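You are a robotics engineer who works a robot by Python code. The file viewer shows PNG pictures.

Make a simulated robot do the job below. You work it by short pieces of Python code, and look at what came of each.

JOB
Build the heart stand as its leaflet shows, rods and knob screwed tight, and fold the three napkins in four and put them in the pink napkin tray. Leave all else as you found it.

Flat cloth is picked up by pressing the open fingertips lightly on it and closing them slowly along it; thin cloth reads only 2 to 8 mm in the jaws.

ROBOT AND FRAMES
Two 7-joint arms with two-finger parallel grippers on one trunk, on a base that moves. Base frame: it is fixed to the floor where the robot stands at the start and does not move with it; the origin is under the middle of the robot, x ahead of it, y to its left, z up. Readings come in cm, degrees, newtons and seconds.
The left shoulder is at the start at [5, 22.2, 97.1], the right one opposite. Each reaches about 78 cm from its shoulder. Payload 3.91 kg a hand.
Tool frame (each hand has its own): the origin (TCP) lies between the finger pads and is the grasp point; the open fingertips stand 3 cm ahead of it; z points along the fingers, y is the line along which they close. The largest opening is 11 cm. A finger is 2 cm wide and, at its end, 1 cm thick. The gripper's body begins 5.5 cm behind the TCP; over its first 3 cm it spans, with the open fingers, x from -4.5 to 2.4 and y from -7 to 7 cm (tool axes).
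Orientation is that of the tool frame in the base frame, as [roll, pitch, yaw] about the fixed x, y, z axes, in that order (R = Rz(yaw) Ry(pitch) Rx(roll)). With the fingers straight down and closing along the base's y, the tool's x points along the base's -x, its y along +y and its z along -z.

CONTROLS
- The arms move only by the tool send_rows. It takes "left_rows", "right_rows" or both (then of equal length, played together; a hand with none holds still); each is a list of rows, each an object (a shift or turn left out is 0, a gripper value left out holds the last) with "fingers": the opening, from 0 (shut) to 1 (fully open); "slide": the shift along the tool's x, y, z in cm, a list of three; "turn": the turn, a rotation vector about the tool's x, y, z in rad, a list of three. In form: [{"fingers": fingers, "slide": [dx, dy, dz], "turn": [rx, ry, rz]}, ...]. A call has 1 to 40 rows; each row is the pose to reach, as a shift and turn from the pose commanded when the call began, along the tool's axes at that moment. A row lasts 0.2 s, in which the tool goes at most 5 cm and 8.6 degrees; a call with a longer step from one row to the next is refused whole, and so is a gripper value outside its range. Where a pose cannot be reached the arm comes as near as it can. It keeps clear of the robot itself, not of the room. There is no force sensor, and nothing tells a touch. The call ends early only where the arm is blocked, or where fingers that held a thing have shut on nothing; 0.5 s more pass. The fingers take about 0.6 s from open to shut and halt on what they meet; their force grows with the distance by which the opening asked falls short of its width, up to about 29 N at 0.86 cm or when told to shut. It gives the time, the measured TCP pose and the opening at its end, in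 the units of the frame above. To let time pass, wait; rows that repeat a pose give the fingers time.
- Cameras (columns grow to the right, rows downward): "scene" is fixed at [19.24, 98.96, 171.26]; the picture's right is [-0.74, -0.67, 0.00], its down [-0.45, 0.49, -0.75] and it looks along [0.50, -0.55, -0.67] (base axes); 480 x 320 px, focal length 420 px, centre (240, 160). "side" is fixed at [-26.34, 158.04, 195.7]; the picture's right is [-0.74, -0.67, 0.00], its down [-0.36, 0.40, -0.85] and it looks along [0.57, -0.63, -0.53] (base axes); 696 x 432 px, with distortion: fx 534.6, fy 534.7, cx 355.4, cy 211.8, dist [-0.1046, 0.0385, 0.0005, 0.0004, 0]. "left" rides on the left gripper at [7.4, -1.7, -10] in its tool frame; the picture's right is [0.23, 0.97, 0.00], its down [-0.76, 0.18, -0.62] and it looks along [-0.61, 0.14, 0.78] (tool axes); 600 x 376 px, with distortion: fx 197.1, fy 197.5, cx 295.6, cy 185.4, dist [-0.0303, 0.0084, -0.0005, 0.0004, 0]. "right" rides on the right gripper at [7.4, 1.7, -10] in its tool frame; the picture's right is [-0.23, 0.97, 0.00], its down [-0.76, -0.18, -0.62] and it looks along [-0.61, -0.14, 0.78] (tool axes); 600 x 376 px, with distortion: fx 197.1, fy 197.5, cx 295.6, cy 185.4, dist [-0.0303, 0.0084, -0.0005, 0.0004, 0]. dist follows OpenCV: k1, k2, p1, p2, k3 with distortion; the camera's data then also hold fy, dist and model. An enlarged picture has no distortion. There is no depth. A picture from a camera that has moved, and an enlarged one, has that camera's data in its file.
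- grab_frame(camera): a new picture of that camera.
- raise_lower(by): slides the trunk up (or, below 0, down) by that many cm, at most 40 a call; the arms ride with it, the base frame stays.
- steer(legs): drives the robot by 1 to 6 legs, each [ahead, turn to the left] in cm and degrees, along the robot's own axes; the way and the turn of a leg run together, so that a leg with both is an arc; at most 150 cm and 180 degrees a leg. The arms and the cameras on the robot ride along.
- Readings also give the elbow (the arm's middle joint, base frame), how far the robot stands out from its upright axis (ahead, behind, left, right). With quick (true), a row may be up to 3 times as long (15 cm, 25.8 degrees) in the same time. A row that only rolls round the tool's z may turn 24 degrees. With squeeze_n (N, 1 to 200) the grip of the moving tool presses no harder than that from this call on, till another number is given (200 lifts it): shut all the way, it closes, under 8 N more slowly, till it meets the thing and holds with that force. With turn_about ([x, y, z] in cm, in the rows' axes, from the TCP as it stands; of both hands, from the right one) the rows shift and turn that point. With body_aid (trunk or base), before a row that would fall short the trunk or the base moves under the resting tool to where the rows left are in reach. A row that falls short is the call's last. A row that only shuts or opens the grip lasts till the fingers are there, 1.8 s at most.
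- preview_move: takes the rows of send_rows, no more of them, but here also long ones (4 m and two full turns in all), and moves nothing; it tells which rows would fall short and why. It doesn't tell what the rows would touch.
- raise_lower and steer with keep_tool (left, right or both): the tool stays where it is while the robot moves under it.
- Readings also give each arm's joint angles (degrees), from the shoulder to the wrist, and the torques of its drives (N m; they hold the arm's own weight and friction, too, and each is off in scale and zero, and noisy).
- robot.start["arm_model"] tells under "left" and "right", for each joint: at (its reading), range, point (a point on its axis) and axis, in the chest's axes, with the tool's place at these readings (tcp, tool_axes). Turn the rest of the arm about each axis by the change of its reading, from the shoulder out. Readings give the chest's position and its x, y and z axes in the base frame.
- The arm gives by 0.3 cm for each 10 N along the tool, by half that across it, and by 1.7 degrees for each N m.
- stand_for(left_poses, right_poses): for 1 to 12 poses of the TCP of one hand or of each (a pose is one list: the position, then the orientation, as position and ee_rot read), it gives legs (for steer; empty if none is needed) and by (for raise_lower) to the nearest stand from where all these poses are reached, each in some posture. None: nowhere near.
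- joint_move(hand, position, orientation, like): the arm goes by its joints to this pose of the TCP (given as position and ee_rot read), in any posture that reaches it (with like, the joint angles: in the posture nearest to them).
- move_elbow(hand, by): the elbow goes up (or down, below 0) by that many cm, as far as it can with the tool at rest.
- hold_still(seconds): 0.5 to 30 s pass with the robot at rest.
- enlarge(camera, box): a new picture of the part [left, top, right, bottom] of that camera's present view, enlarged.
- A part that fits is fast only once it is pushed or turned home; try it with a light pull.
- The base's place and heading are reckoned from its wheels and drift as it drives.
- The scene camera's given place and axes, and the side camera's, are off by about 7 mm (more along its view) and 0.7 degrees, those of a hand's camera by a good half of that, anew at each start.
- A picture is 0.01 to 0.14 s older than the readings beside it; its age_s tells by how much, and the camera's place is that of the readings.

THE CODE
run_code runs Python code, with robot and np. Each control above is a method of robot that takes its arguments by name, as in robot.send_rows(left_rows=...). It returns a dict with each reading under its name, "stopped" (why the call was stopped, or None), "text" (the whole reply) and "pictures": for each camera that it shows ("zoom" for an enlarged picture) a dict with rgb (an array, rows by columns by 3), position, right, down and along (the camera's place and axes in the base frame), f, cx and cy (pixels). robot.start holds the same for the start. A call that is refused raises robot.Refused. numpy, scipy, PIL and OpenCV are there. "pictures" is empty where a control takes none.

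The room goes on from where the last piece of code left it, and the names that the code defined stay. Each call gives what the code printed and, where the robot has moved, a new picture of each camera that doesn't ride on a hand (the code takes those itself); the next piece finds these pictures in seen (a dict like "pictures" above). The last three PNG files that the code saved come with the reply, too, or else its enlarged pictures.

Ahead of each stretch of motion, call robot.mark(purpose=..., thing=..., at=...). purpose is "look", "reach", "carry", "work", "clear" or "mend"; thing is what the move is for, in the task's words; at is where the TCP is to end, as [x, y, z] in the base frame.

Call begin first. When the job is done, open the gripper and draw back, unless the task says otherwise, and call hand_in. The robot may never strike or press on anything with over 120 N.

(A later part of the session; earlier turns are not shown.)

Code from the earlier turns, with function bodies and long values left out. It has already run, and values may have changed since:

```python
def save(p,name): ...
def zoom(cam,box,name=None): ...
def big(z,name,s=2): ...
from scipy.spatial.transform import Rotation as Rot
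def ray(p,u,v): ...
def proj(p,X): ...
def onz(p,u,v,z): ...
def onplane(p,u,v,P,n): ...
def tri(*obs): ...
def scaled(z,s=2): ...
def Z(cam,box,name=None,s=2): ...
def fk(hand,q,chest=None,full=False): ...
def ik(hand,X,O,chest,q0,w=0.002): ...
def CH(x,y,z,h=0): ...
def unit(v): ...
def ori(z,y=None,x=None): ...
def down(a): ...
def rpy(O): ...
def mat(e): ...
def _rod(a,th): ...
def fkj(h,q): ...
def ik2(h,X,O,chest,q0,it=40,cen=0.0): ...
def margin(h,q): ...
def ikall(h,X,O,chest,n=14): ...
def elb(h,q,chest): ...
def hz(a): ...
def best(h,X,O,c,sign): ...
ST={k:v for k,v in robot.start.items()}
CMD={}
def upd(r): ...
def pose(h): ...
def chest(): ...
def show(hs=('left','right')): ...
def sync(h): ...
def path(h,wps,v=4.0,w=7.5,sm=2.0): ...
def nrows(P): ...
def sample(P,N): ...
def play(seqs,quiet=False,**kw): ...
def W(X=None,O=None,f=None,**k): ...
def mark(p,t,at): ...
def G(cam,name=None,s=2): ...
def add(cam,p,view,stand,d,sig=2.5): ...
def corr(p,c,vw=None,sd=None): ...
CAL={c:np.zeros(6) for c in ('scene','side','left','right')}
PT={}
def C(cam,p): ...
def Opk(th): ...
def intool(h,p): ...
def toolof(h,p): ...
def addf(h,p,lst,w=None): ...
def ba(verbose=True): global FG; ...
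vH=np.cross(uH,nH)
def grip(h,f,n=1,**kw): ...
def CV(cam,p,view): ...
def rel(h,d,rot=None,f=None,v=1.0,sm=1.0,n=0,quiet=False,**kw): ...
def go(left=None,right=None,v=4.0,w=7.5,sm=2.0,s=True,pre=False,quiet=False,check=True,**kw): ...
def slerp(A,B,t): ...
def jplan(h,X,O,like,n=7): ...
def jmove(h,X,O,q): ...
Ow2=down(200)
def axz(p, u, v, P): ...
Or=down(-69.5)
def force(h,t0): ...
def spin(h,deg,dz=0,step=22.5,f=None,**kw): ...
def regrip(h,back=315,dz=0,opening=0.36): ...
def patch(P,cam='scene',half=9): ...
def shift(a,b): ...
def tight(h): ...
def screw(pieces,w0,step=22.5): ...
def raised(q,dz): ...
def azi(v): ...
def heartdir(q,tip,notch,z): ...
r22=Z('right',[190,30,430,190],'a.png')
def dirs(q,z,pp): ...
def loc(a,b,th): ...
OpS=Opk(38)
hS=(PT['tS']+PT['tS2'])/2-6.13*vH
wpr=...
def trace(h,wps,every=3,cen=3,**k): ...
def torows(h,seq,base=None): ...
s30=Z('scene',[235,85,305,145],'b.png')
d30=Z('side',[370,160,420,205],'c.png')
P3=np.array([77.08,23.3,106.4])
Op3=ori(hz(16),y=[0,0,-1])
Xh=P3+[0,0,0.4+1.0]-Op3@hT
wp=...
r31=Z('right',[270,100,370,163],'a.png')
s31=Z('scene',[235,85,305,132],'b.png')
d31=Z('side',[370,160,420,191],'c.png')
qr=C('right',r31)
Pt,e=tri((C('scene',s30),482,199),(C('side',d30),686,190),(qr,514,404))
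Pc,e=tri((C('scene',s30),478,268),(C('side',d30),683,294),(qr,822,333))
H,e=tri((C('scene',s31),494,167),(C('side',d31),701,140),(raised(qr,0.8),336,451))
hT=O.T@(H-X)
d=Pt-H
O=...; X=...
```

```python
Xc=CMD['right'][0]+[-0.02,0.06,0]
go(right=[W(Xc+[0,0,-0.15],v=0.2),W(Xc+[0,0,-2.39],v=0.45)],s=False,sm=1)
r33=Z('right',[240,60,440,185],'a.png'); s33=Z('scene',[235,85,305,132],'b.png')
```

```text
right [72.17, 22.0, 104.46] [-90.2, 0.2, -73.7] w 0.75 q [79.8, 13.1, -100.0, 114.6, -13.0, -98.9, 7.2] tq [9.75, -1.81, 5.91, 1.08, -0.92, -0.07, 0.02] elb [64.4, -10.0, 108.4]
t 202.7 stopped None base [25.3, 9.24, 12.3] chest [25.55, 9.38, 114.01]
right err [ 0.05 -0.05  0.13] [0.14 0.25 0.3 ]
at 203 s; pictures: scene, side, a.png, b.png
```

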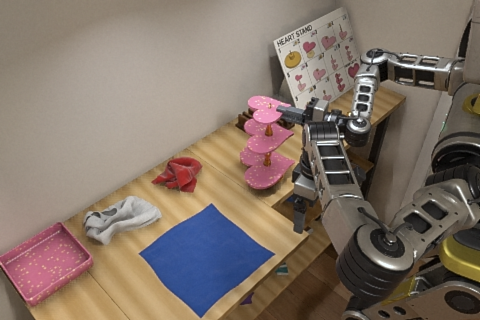

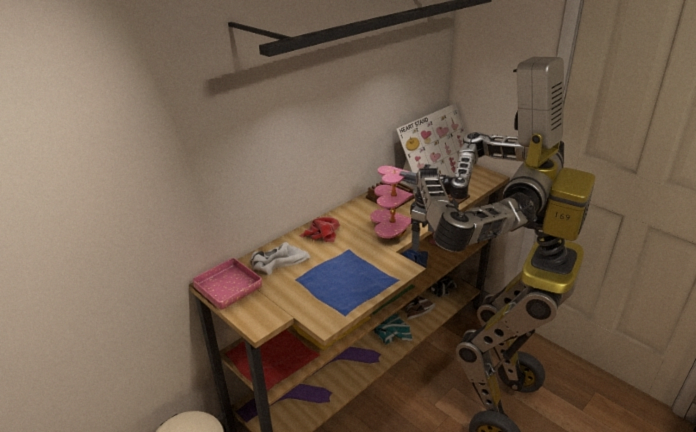

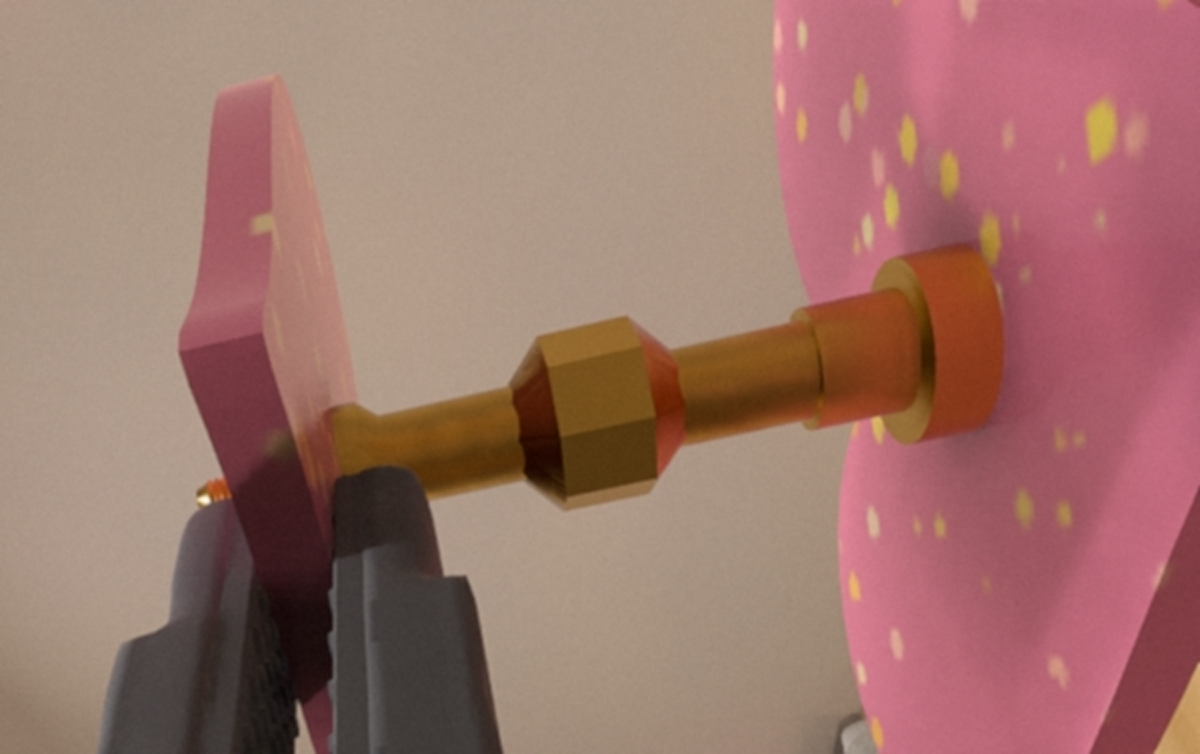

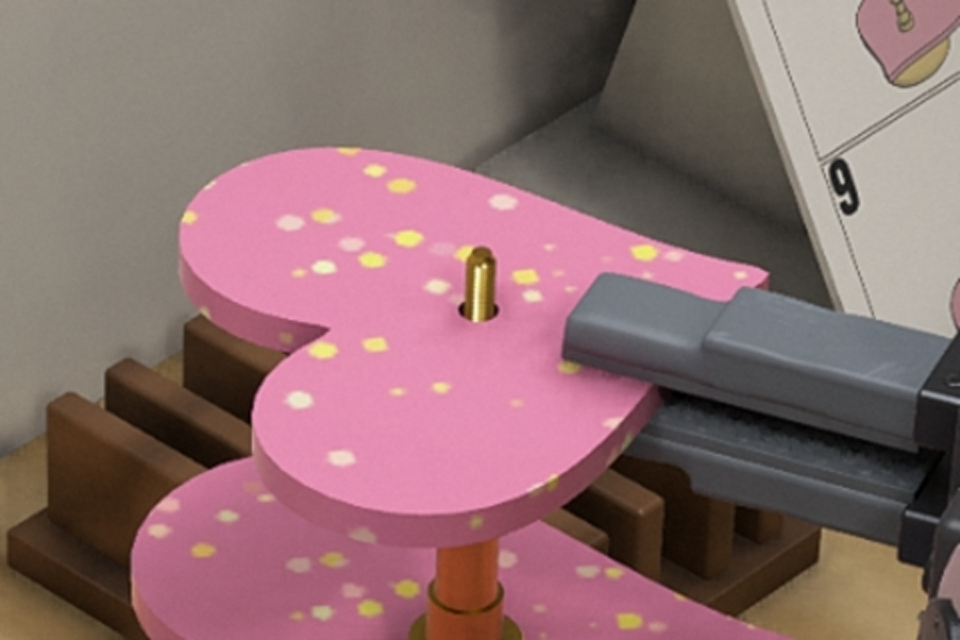

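```python
X,O=pose('right'); Xw=PT['w3'].copy(); Xw[2]=84.06; Ow3=down(155)
Oa=Rot.from_euler('z',10,degrees=True).as_matrix()@O
wp=[W(X-5*O[:,2]+[0,-0.3,0],Oa,v=2.2),W([68,7,103],ori([0.6,0.45,-0.6],x=hz(-90)),f=0.32),W(Xw+[0,0,9],Ow3),W(Xw+[0,0,3],v=2)]
if go(right=wp,pre=True,s=False):
    mark('clear','small heart',X-5*O[:,2]); grip('right',2.0/11)
    mark('reach','spacer',Xw); go(right=wp,s=False)
    r34=Z('right',[130,30,430,218],'a.png'); s34=Z('scene',[235,85,305,132],'b.png')
    print(proj(C('right',r34),[PT['w3'],PT['p3']]))
```

```text
31 rows: every row is in reach
right w 2.04 [72.18, 22.0, 104.34] None
right [73.17, -4.71, 87.06] [-180.0, -0.4, 155.0] w 3.45 q [65.0, 51.6, -72.8, 103.1, 74.9, -90.7, 86.2] tq [9.48, 0.34, 6.17, 2.1, 0.05, -0.03, -0.03] elb [57.7, -29.1, 106.2]
t 210.4 stopped None base [25.3, 9.24, 12.3] chest [25.55, 9.37, 114.13]
right err [ 0.01 -0.06  0.  ] [ 0.17  0.36 -0.  ]
[[656.79 437.68]
 [672.55 368.75]]
at 210 s; pictures: scene, side, a.png, b.png
```

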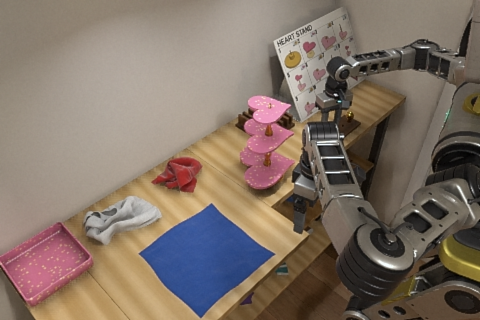

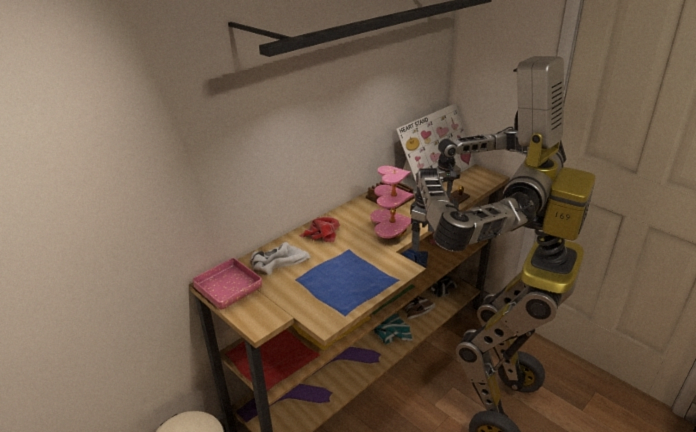

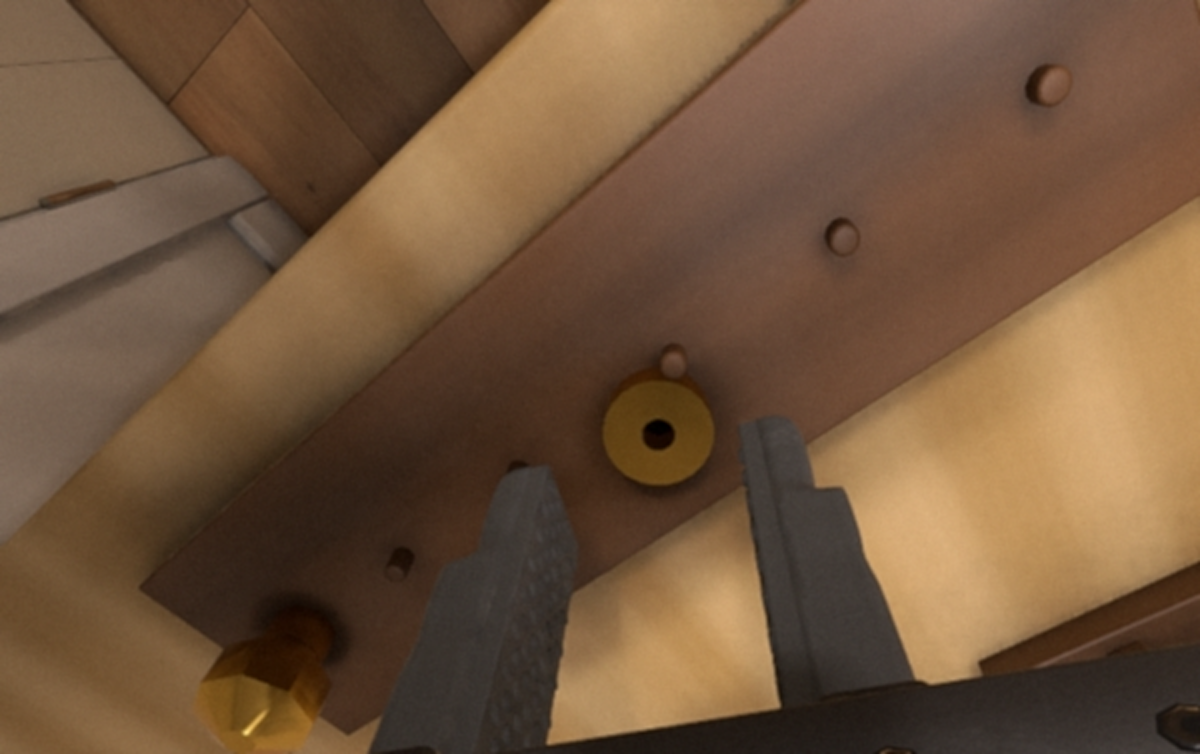

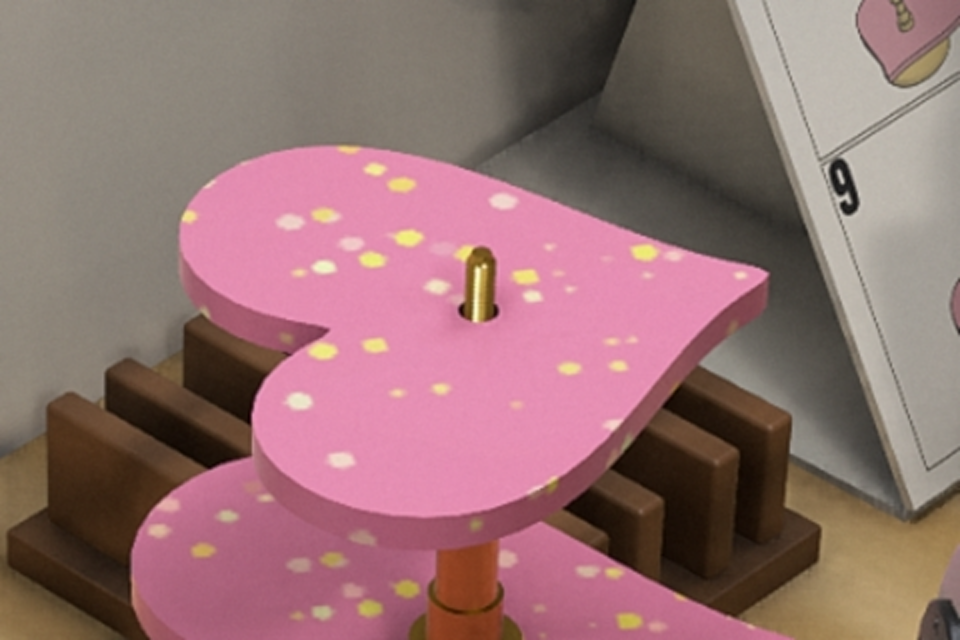

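```python
w3=onz(C('right',r34),658,434,81.83); print(w3,PT['w3']); Xw[:2]=(w3[:2]+PT['w3'][:2])/2
go(right=W(Xw,Ow3),v=1.2,sm=1)
grip('right',0)
X,O=pose('right'); wT=O.T@(np.r_[Xw[:2],81.83]-X); print(wT)
Xh=np.r_[77.12,23.37,Pt[2]]+[0,0,2.6+0.88]-Ow2@[wT[0],0,wT[2]]
mark('carry','spacer',Xh-[0,0,3.9])
go(right=[W(X+[0,0,3],v=2),W([74,2,109],slerp(O,Ow2,0.6)),W([76,12,113]),W(Xh+[0,-2,1],Ow2),W(Xh,v=1.5)])
r35=Z('right',[250,85,370,175],'a.png'); s35=Z('scene',[235,75,305,122],'b.png')
```

```text
[73.11 -4.58 81.83] [73.16 -4.65 81.82]
right [73.17, -4.61, 84.09] [-179.8, 0.1, 155.0] w 3.45 q [62.1, 50.5, -74.2, 101.3, 71.7, -87.5, 85.9] tq [9.62, 0.75, 6.41, 1.55, 0.03, 0.02, -0.09] elb [57.6, -28.7, 105.1]
t 211.5 stopped None base [25.3, 9.24, 12.3] chest [25.55, 9.38, 114.13]
right err [0.03 0.01 0.03] [-0.22 -0.01 -0.  ]
right w 2.28 [73.18, -4.61, 84.08] None
[ 0.04 -0.02  2.25]
right [77.02, 23.4, 112.04] [180.0, 0.1, -160.1] w 2.28 q [108.5, -8.7, -87.3, 35.6, 101.0, -104.6, 38.3] tq [13.32, 1.19, 3.95, -0.41, 0.01, 0.01, 0.01] elb [60.7, 0.8, 123.4]
t 215.7 stopped None base [25.3, 9.24, 12.3] chest [25.55, 9.38, 114.09]
right err [-0.14  0.02  0.07] [ 0.03 -0.09 -0.1 ]
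at 216 s; pictures: scene, side, a.png, b.png
```

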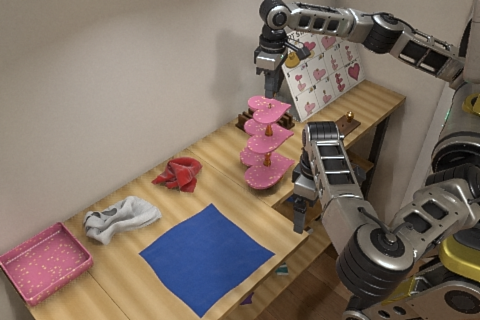

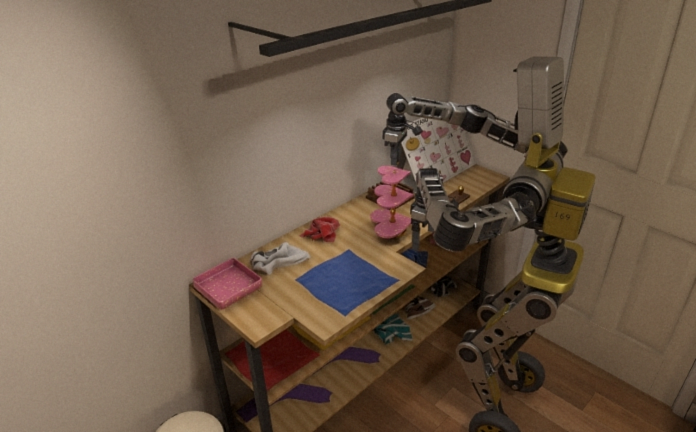

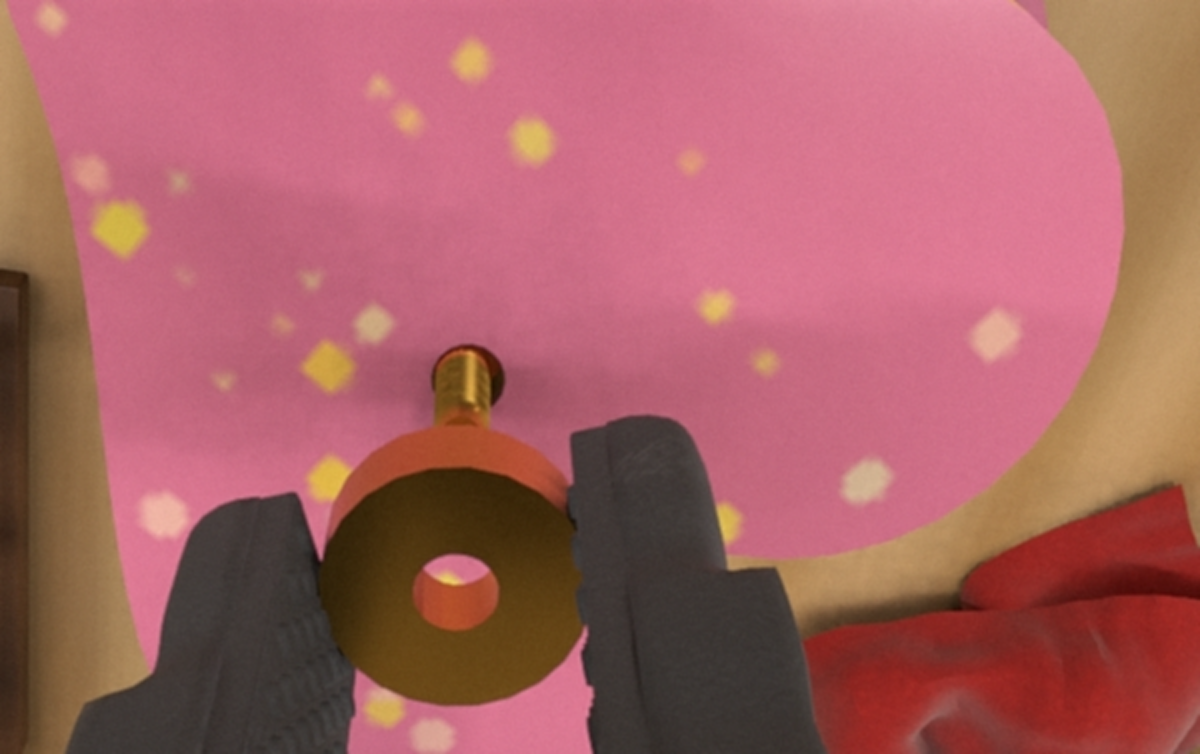

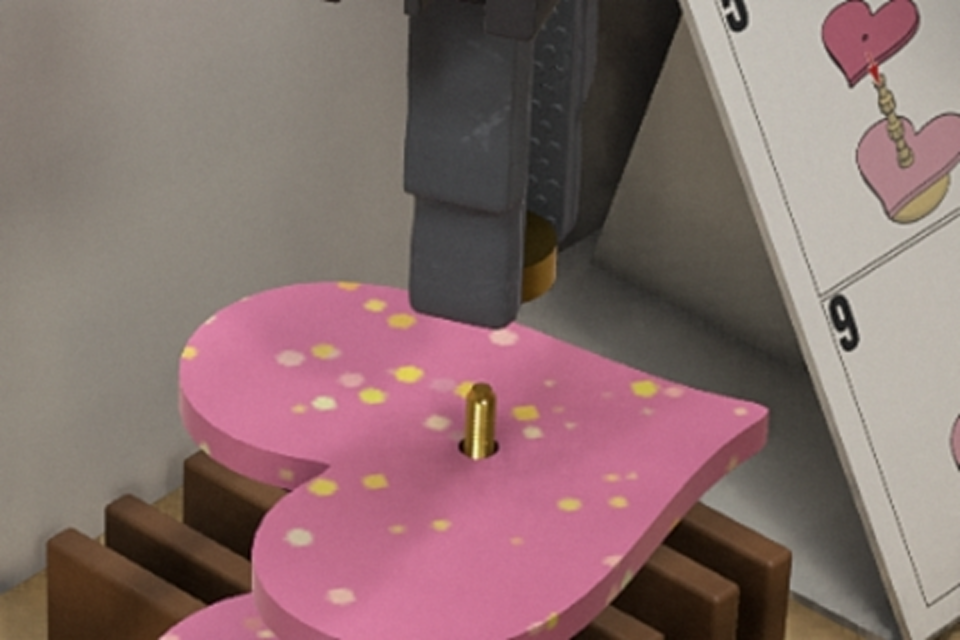

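```python
X,O=pose('right'); q=C('right',r35)
wh=onz(q,456,592,X[2]-wT[2]); pt=onz(q,462,429,Pt[2]); pt2,e=tri((q,462,429),(C('scene',s35),482,389)); print(wh,pt,pt2,e,onz(q,464,376,Pc[2]+0.8))
d=(pt+pt2)/2-wh; d[2]=0; print(d)
if np.linalg.norm(d)<0.3:
    Xc=CMD['right'][0]+d
    go(right=[W(Xc+[0,0,-2.3],v=1.2),W(Xc+[0,0,-3.4],v=0.35)],s=False,sm=1)
    r36=Z('right',[250,85,370,175],'a.png')
```

```text
[ 76.95  23.39 109.79] [ 77.05  23.42 106.24] [ 77.06  23.44 106.35] [0.07 0.07] [ 77.04  23.43 104.87]
[0.11 0.04 0.  ]
right [77.13, 23.44, 108.64] [180.0, 0.0, -160.1] w 2.28 q [104.8, -6.2, -87.7, 41.6, 99.3, -101.3, 41.2] tq [13.35, 1.01, 3.95, -0.01, 0.02, 0.04, 0.02] elb [61.8, -0.3, 121.6]
t 217.5 stopped None base [25.3, 9.24, 12.3] chest [25.55, 9.38, 114.09]
right err [-0.14  0.02  0.07] [ 0.   0.  -0.1]
at 218 s; pictures: scene, side, a.png
```

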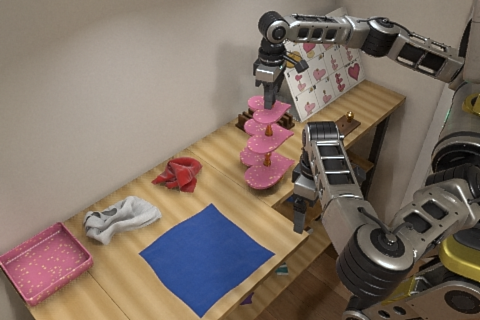

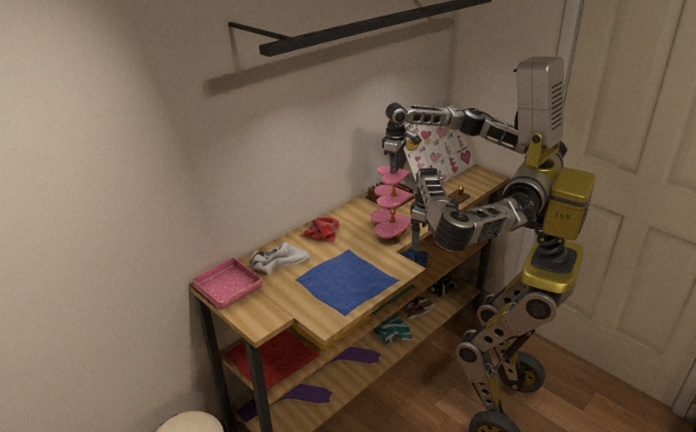

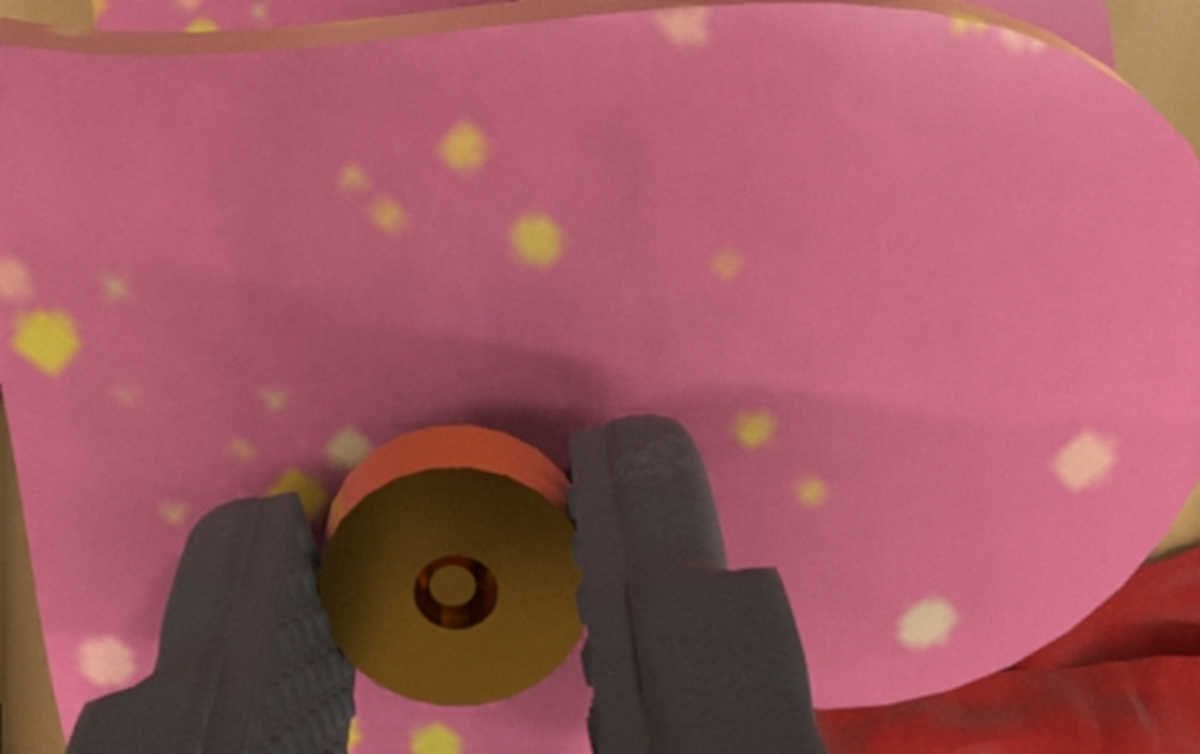

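```python
rel('right',[0,0,-0.62],v=0.3)
mark('clear','spacer',pose('right')[0]+[0,0,4])
grip('right',0.36)
X,O=pose('right'); Xk=np.r_[onz(C('right',r22),566,292,85.24)[:2],85.3]; print(Xk,PT['knob'])
wp=[W(X+[0,-0.3,4],v=2.5),W([75,8,110],slerp(O,Or,0.4),f=0.42),W(Xk+[0,0,9],Or),W(Xk+[0,0,3.5],v=2.5)]
mark('reach','knob',Xk)
go(right=wp)
r37=Z('right',[190,30,430,190],'a.png'); s37=Z('scene',[235,85,305,132],'b.png')
print(proj(C('right',r37),np.r_[Xk[:2],85.24]))
```

```text
right [77.13, 23.43, 107.99] [180.0, 0.0, -160.1] w 2.28 q [104.1, -5.7, -87.8, 42.6, 99.0, -100.7, 41.7] tq [13.72, 0.16, 4.74, -0.55, 0.03, 0.05, -0.04] elb [61.9, -0.5, 121.3]
t 218.7 stopped None base [25.3, 9.24, 12.3] chest [25.55, 9.38, 114.09]
right err [-0.14  0.01  0.04] [ 0.   0.  -0.1]
right w 3.99 [77.14, 23.42, 107.99] None
[ 71.97 -16.05  85.3 ] [ 71.99 -16.02  85.24]
right [72.12, -16.08, 88.76] [-179.8, 0.1, -69.5] w 4.59 q [82.8, 71.9, -93.5, 107.7, 84.7, -80.6, -62.1] tq [7.11, 0.56, 6.4, 1.45, 0.0, -0.05, -0.04] elb [51.7, -36.0, 112.5]
t 223.4 stopped None base [25.3, 9.24, 12.3] chest [25.55, 9.38, 114.03]
right err [ 0.15 -0.03 -0.04] [ 0.16 -0.15 -0.  ]
[529.14 562.21]
at 223 s; pictures: scene, side, a.png, b.png
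```

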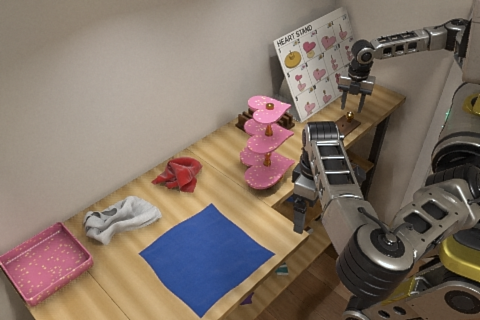

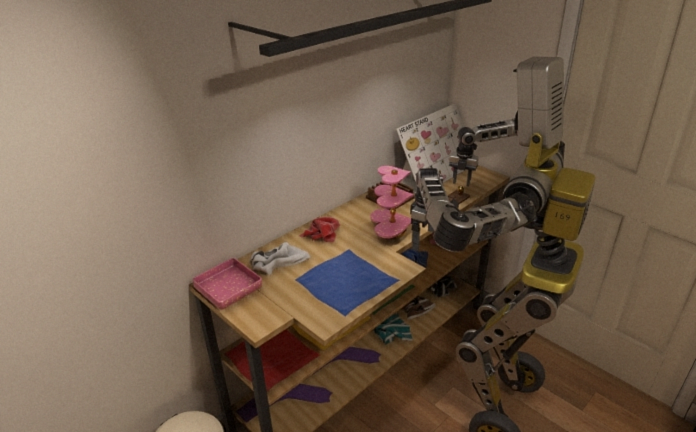

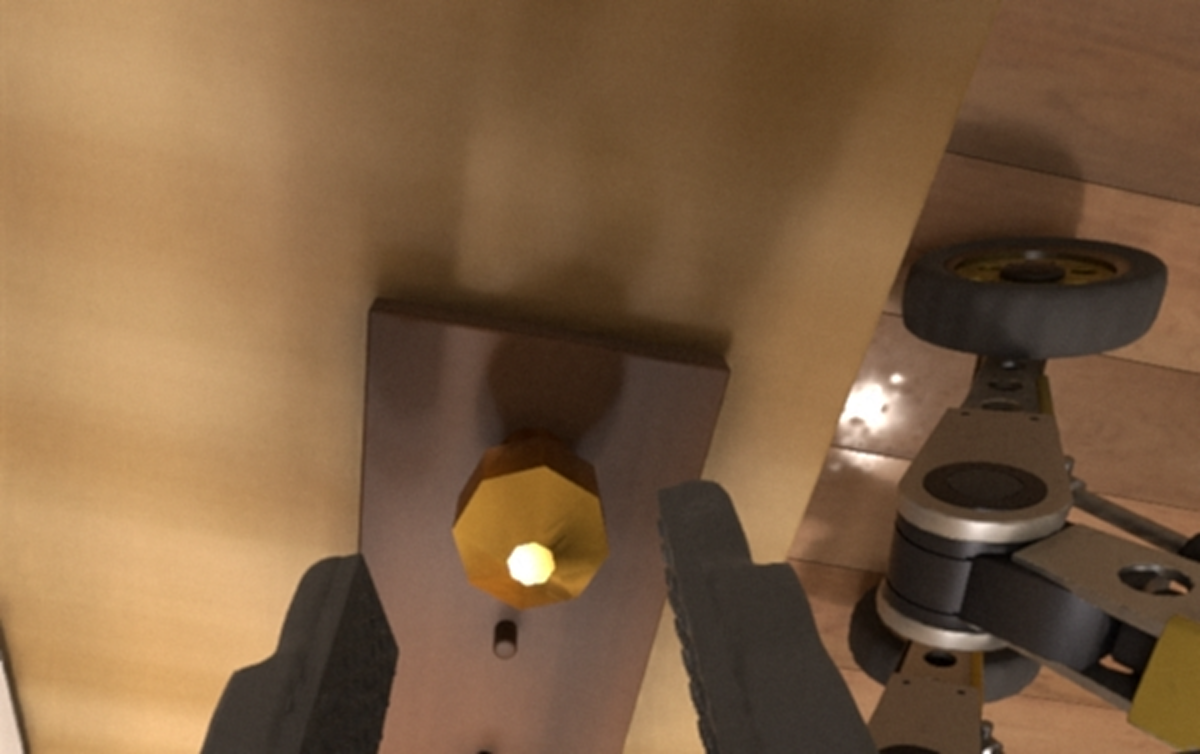

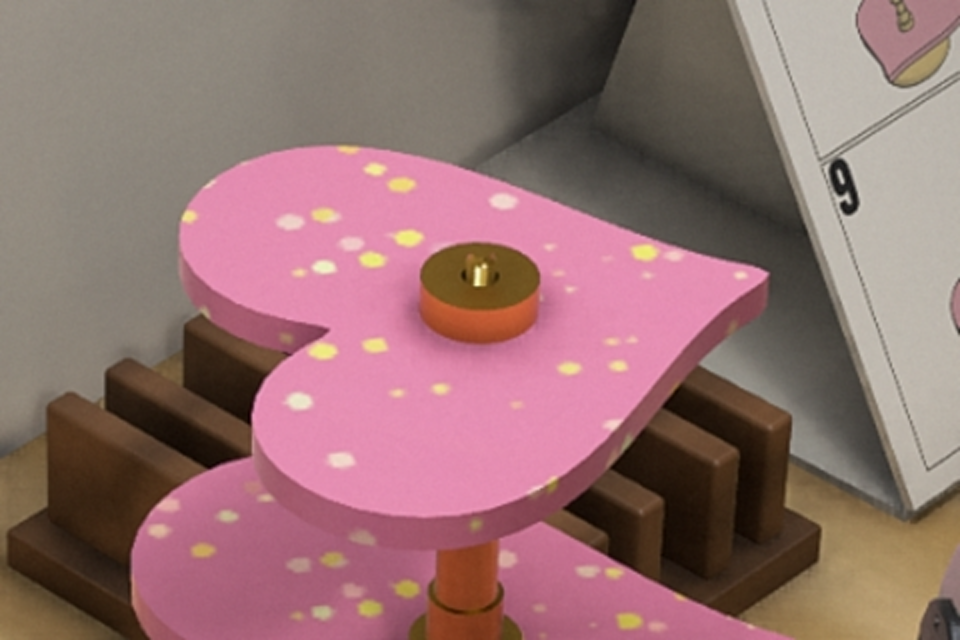

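```python
Xk[2]=85.9
go(right=W(Xk,Or),v=1.3,sm=1)
grip('right',0)
X,O=pose('right'); rT=O.T@(np.r_[Xk[:2],PT['board_fl_top'][2]]-X); print('foot in tool',rT)
Os=down(40); Xh=np.array([77.2,23.42,Pt[2]+1.7])-Os@[rT[0],0,rT[2]]
mark('carry','knob',Xh-[0,0,2])
go(right=[W(X+[0,0,3],v=1.5),W(X+[0.5,4,16],slerp(O,Os,0.15)),W([75,8,114],slerp(O,Os,0.7)),W(Xh+[0,-2,1.3],Os),W(Xh,v=1.5)])
r38=Z('right',[250,85,370,190],'a.png'); s38=Z('scene',[245,80,295,113],'b.png'); d38=Z('side',[375,156,415,181],'c.png')
```

```text
right [71.94, -15.98, 85.89] [-179.8, 0.1, -69.5] w 4.59 q [79.4, 71.0, -94.8, 106.6, 82.3, -76.6, -61.6] tq [7.18, 0.6, 6.17, 0.71, -0.02, 0.0, -0.03] elb [52.0, -35.8, 111.7]
t 224.5 stopped None base [25.3, 9.24, 12.3] chest [25.56, 9.38, 114.03]
right err [-0.03  0.07 -0.01] [ 0.16 -0.15 -0.  ]
right w 2.7 [71.95, -15.97, 85.9] None
foot in tool [0.08 0.01 4.96]
right [77.1, 23.38, 112.8] [-179.9, -0.1, 40.1] w 2.7 q [109.2, -9.5, -87.1, 33.6, 101.0, -105.3, -162.9] tq [14.06, 0.55, 3.97, -0.47, 0.02, 0.04, -0.12] elb [60.4, 1.2, 123.8]
t 230.2 stopped None base [25.3, 9.24, 12.3] chest [25.56, 9.37, 114.14]
right err [-0.04  0.01 -0.1 ] [ 0.14 -0.01  0.1 ]
at 230 s; pictures: scene, side, a.png, b.png, c.png
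```

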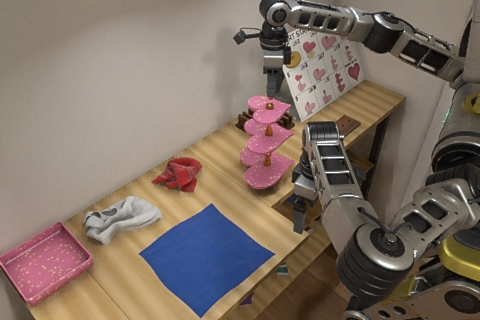

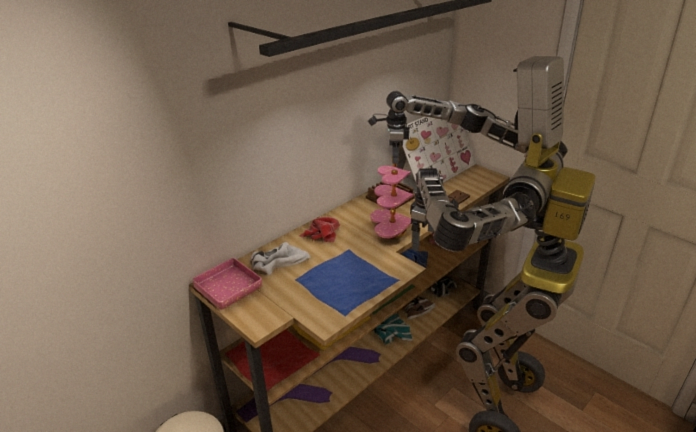

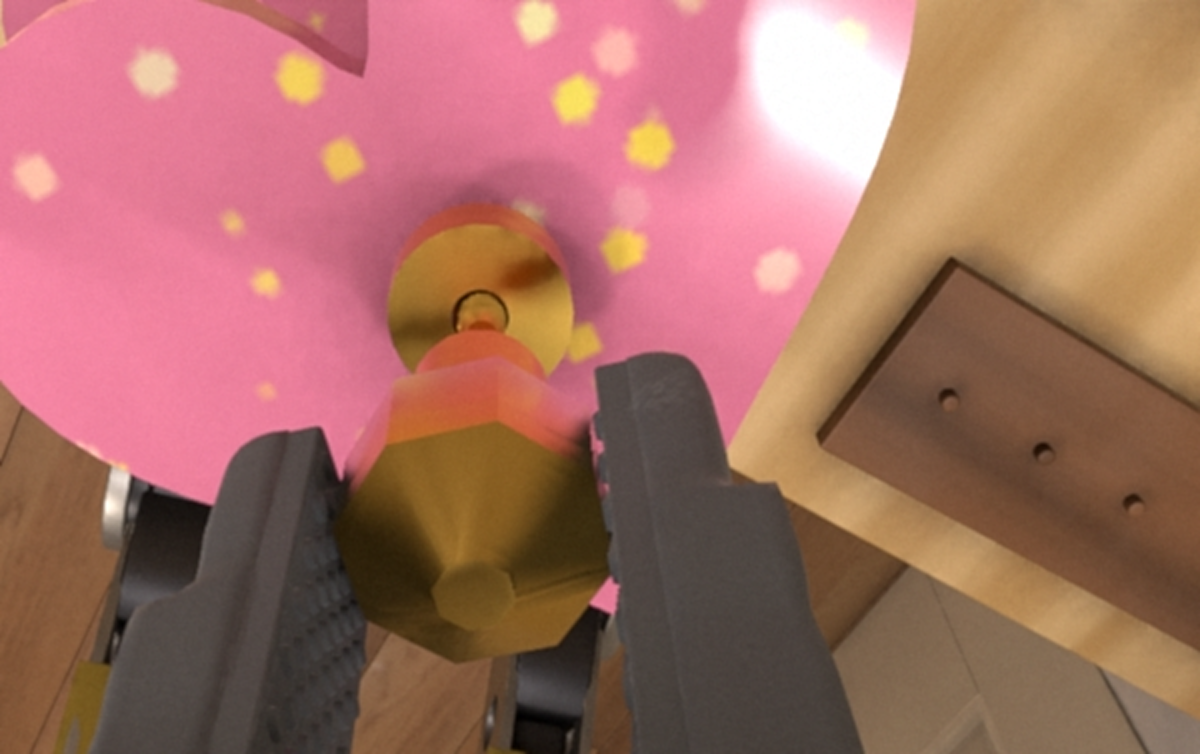

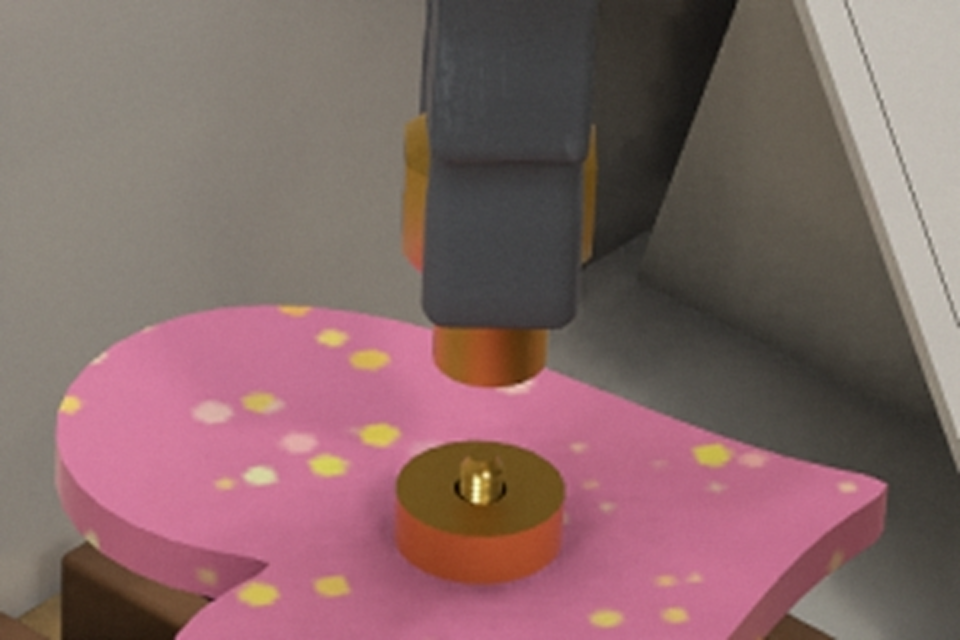

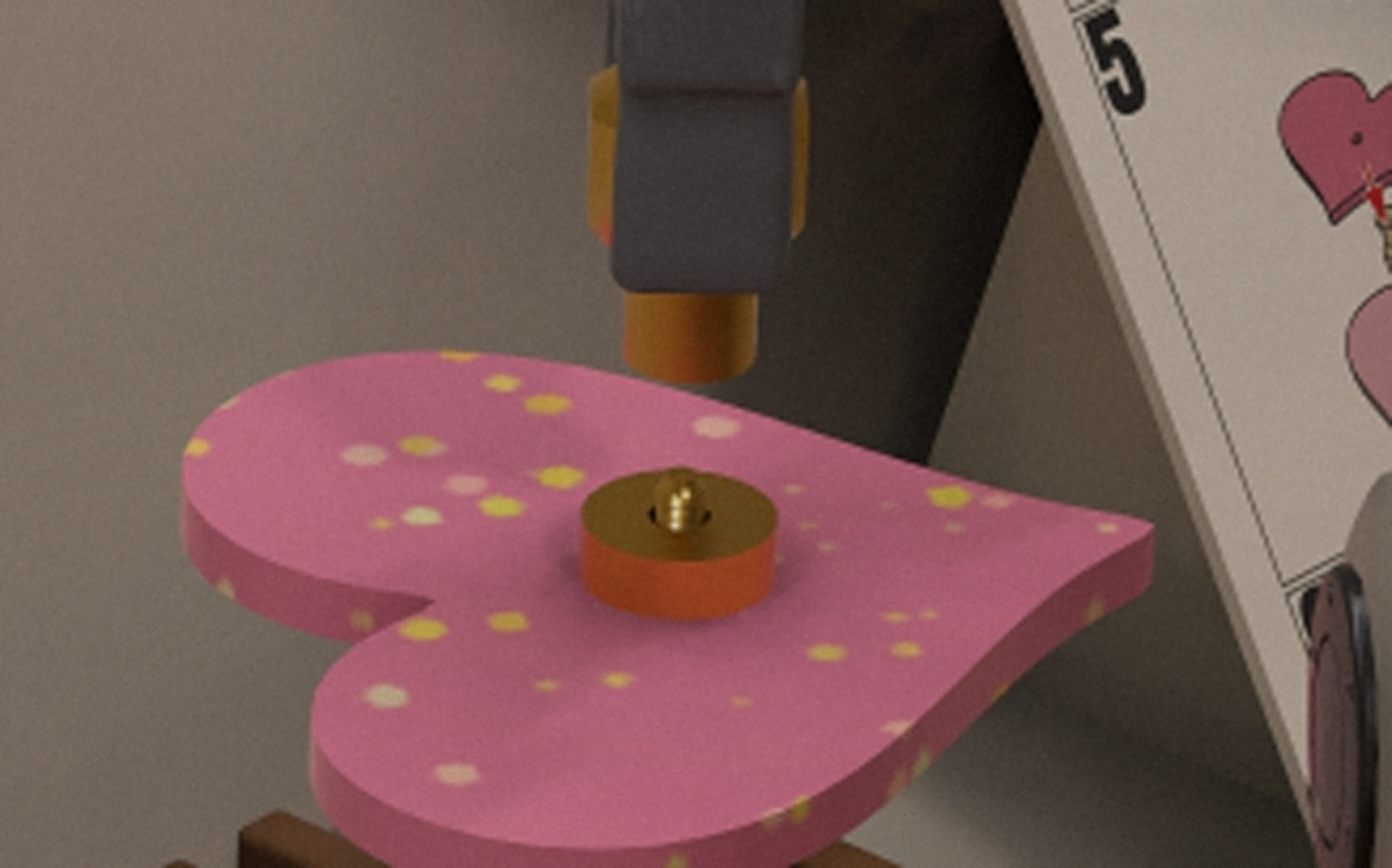

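```python
qs=C('scene',s38); qr=C('right',r38); qd=C('side',d38)
F,e=tri((qs,490,354.5),(qr,482,392),(qd,690,355)); print('foot',F,e)
Pn,e=tri((qs,481,488),(qr,481,316),(qd,680,514)); print('pin',Pn,e)
d=Pn-F; print(d)
if np.linalg.norm(d[:2])<0.3:
    Xc=CMD['right'][0]+[d[0],d[1],0]
    go(right=[W(Xc+[0,0,-1.0],v=0.8),W(Xc+[0,0,d[2]+0.2],v=0.3)],s=False,sm=1)
    r39=Z('right',[250,85,370,190],'a.png'); d39=Z('side',[375,156,415,181],'c.png')
```

```text
foot [ 77.21  23.32 107.94] [0.03 0.04 0.02]
pin [ 77.21  23.37 105.76] [0.02 0.03 0.02]
[ 0.01  0.06 -2.18]
right [77.12, 23.39, 111.01] [-179.9, -0.2, 40.1] w 2.7 q [108.4, -7.8, -90.3, 37.5, 103.6, -102.5, -161.2] tq [12.6, 0.68, 3.7, -0.2, 0.1, 0.12, -0.02] elb [61.0, 0.4, 123.2]
t 231.5 stopped None base [25.3, 9.23, 12.3] chest [25.55, 9.35, 114.0]
right err [-0.02 -0.03  0.09] [ 0.21 -0.09  0.1 ]
at 232 s; pictures: scene, side, a.png, c.png
```

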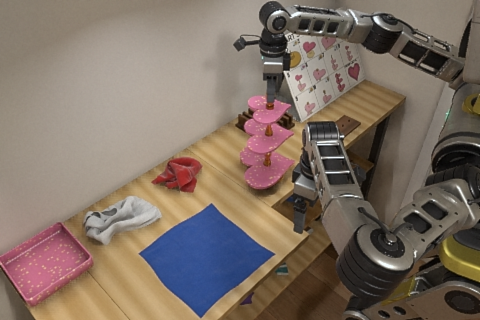

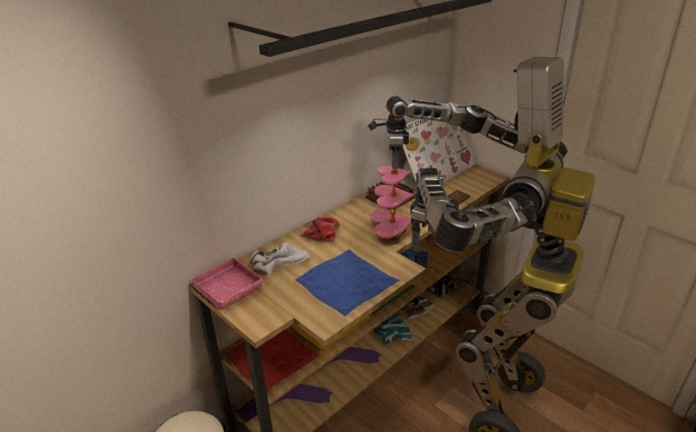

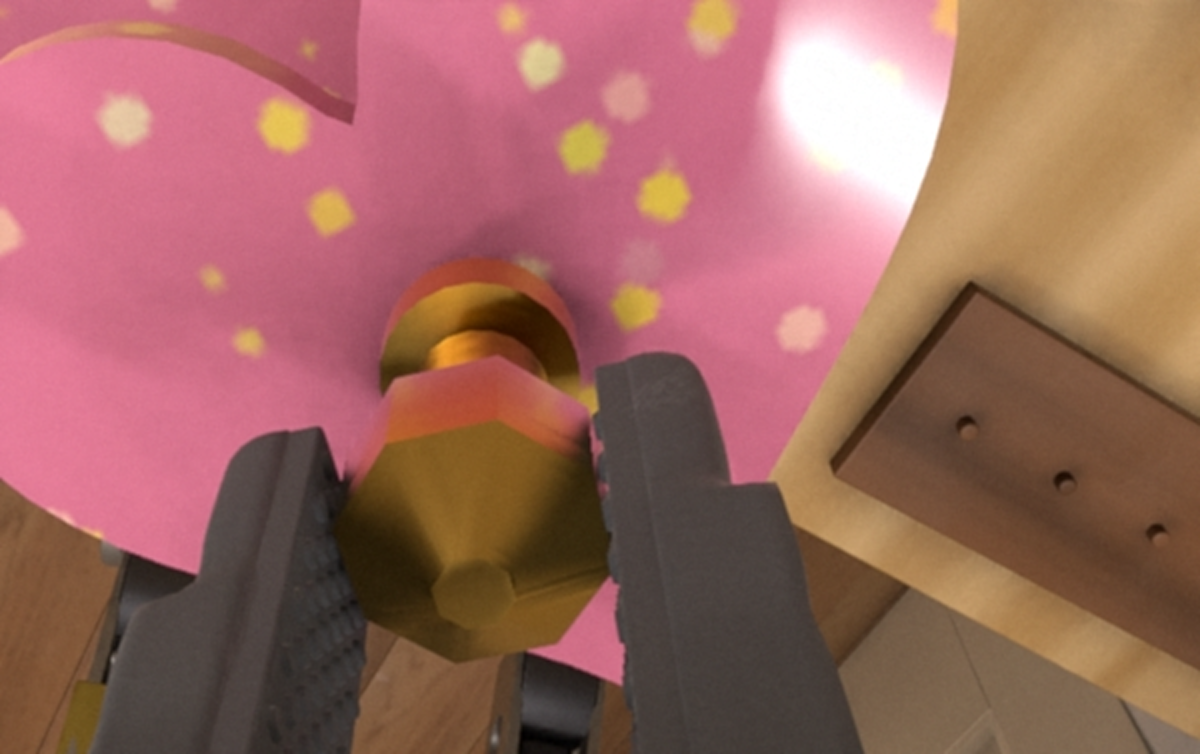

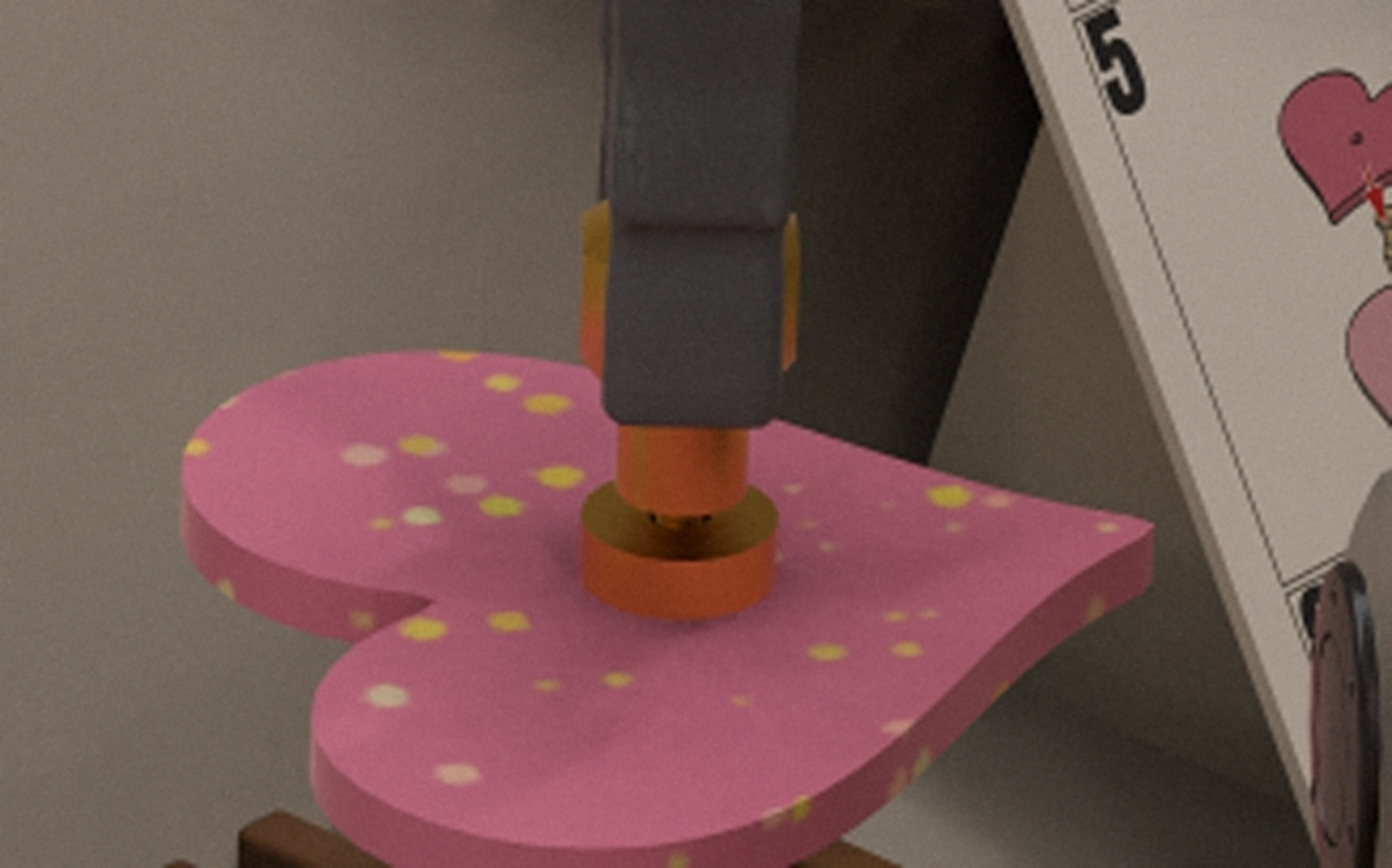

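```python
qt=corr(intool('right',r39),CAL['right']); kT=onplane(qt,473,595,[0,0,0.66],[0,0,1]); print('knob top in tool',kT)
off=np.array([np.clip((kT[0]+0.08)/2,-.15,.15),0,0])
mark('work','knob',pose('right')[0]-[0,0,0.4])
def spin_about(h,deg,dz,off,step=22.5):
    n=int(np.ceil(abs(deg)/step-1e-6)); X,O=CMD[h]; rows=[]
    for i in range(1,n+1):
        a=np.radians(deg*i/n); Rz=Rot.from_rotvec([0,0,a]).as_matrix(); s=off-Rz@off+[0,0,dz*i/n]
        rows.append({'turn':[0,0,float(a)],'slide':[float(x) for x in s]})
    r=upd(robot.send_rows(**{h+'_rows':rows})); CMD[h]=(X+O@s,O@Rz); Xm,Om=pose(h)
    print('spin',ST[h+'_position'],'J7',ST[h+'_joint angles'][6],'tq',ST[h+'_joint torques'],'err',Xm-CMD[h][0],r['stopped'])
spin_about('right',315,0.08,off)
rel('right',[0,0,0.3],v=0.4)
d39=Z('side',[375,156,415,181],'c.png')
```

```text
knob top in tool [ 0.04 -0.01  0.66]
spin [77.13, 23.38, 110.93] J7 151.5 tq [11.84, 0.64, 3.12, -1.51, 0.28, -0.08, 0.09] err [-0.05 -0.02  0.09] None
right [77.14, 23.39, 110.93] [-179.8, 0.0, 84.9] w 2.7 q [114.3, -9.0, -107.9, 37.0, 121.5, -97.0, 151.3] tq [14.88, 0.88, 4.06, -3.0, 0.01, -0.1, -0.1] elb [59.9, 0.7, 125.5]
t 235.4 stopped None base [25.3, 9.24, 12.3] chest [25.58, 9.38, 114.04]
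right err [-0.04 -0.01 -0.21] [ 0.02  0.2  -0.1 ]
at 235 s; pictures: scene, side, c.png
```

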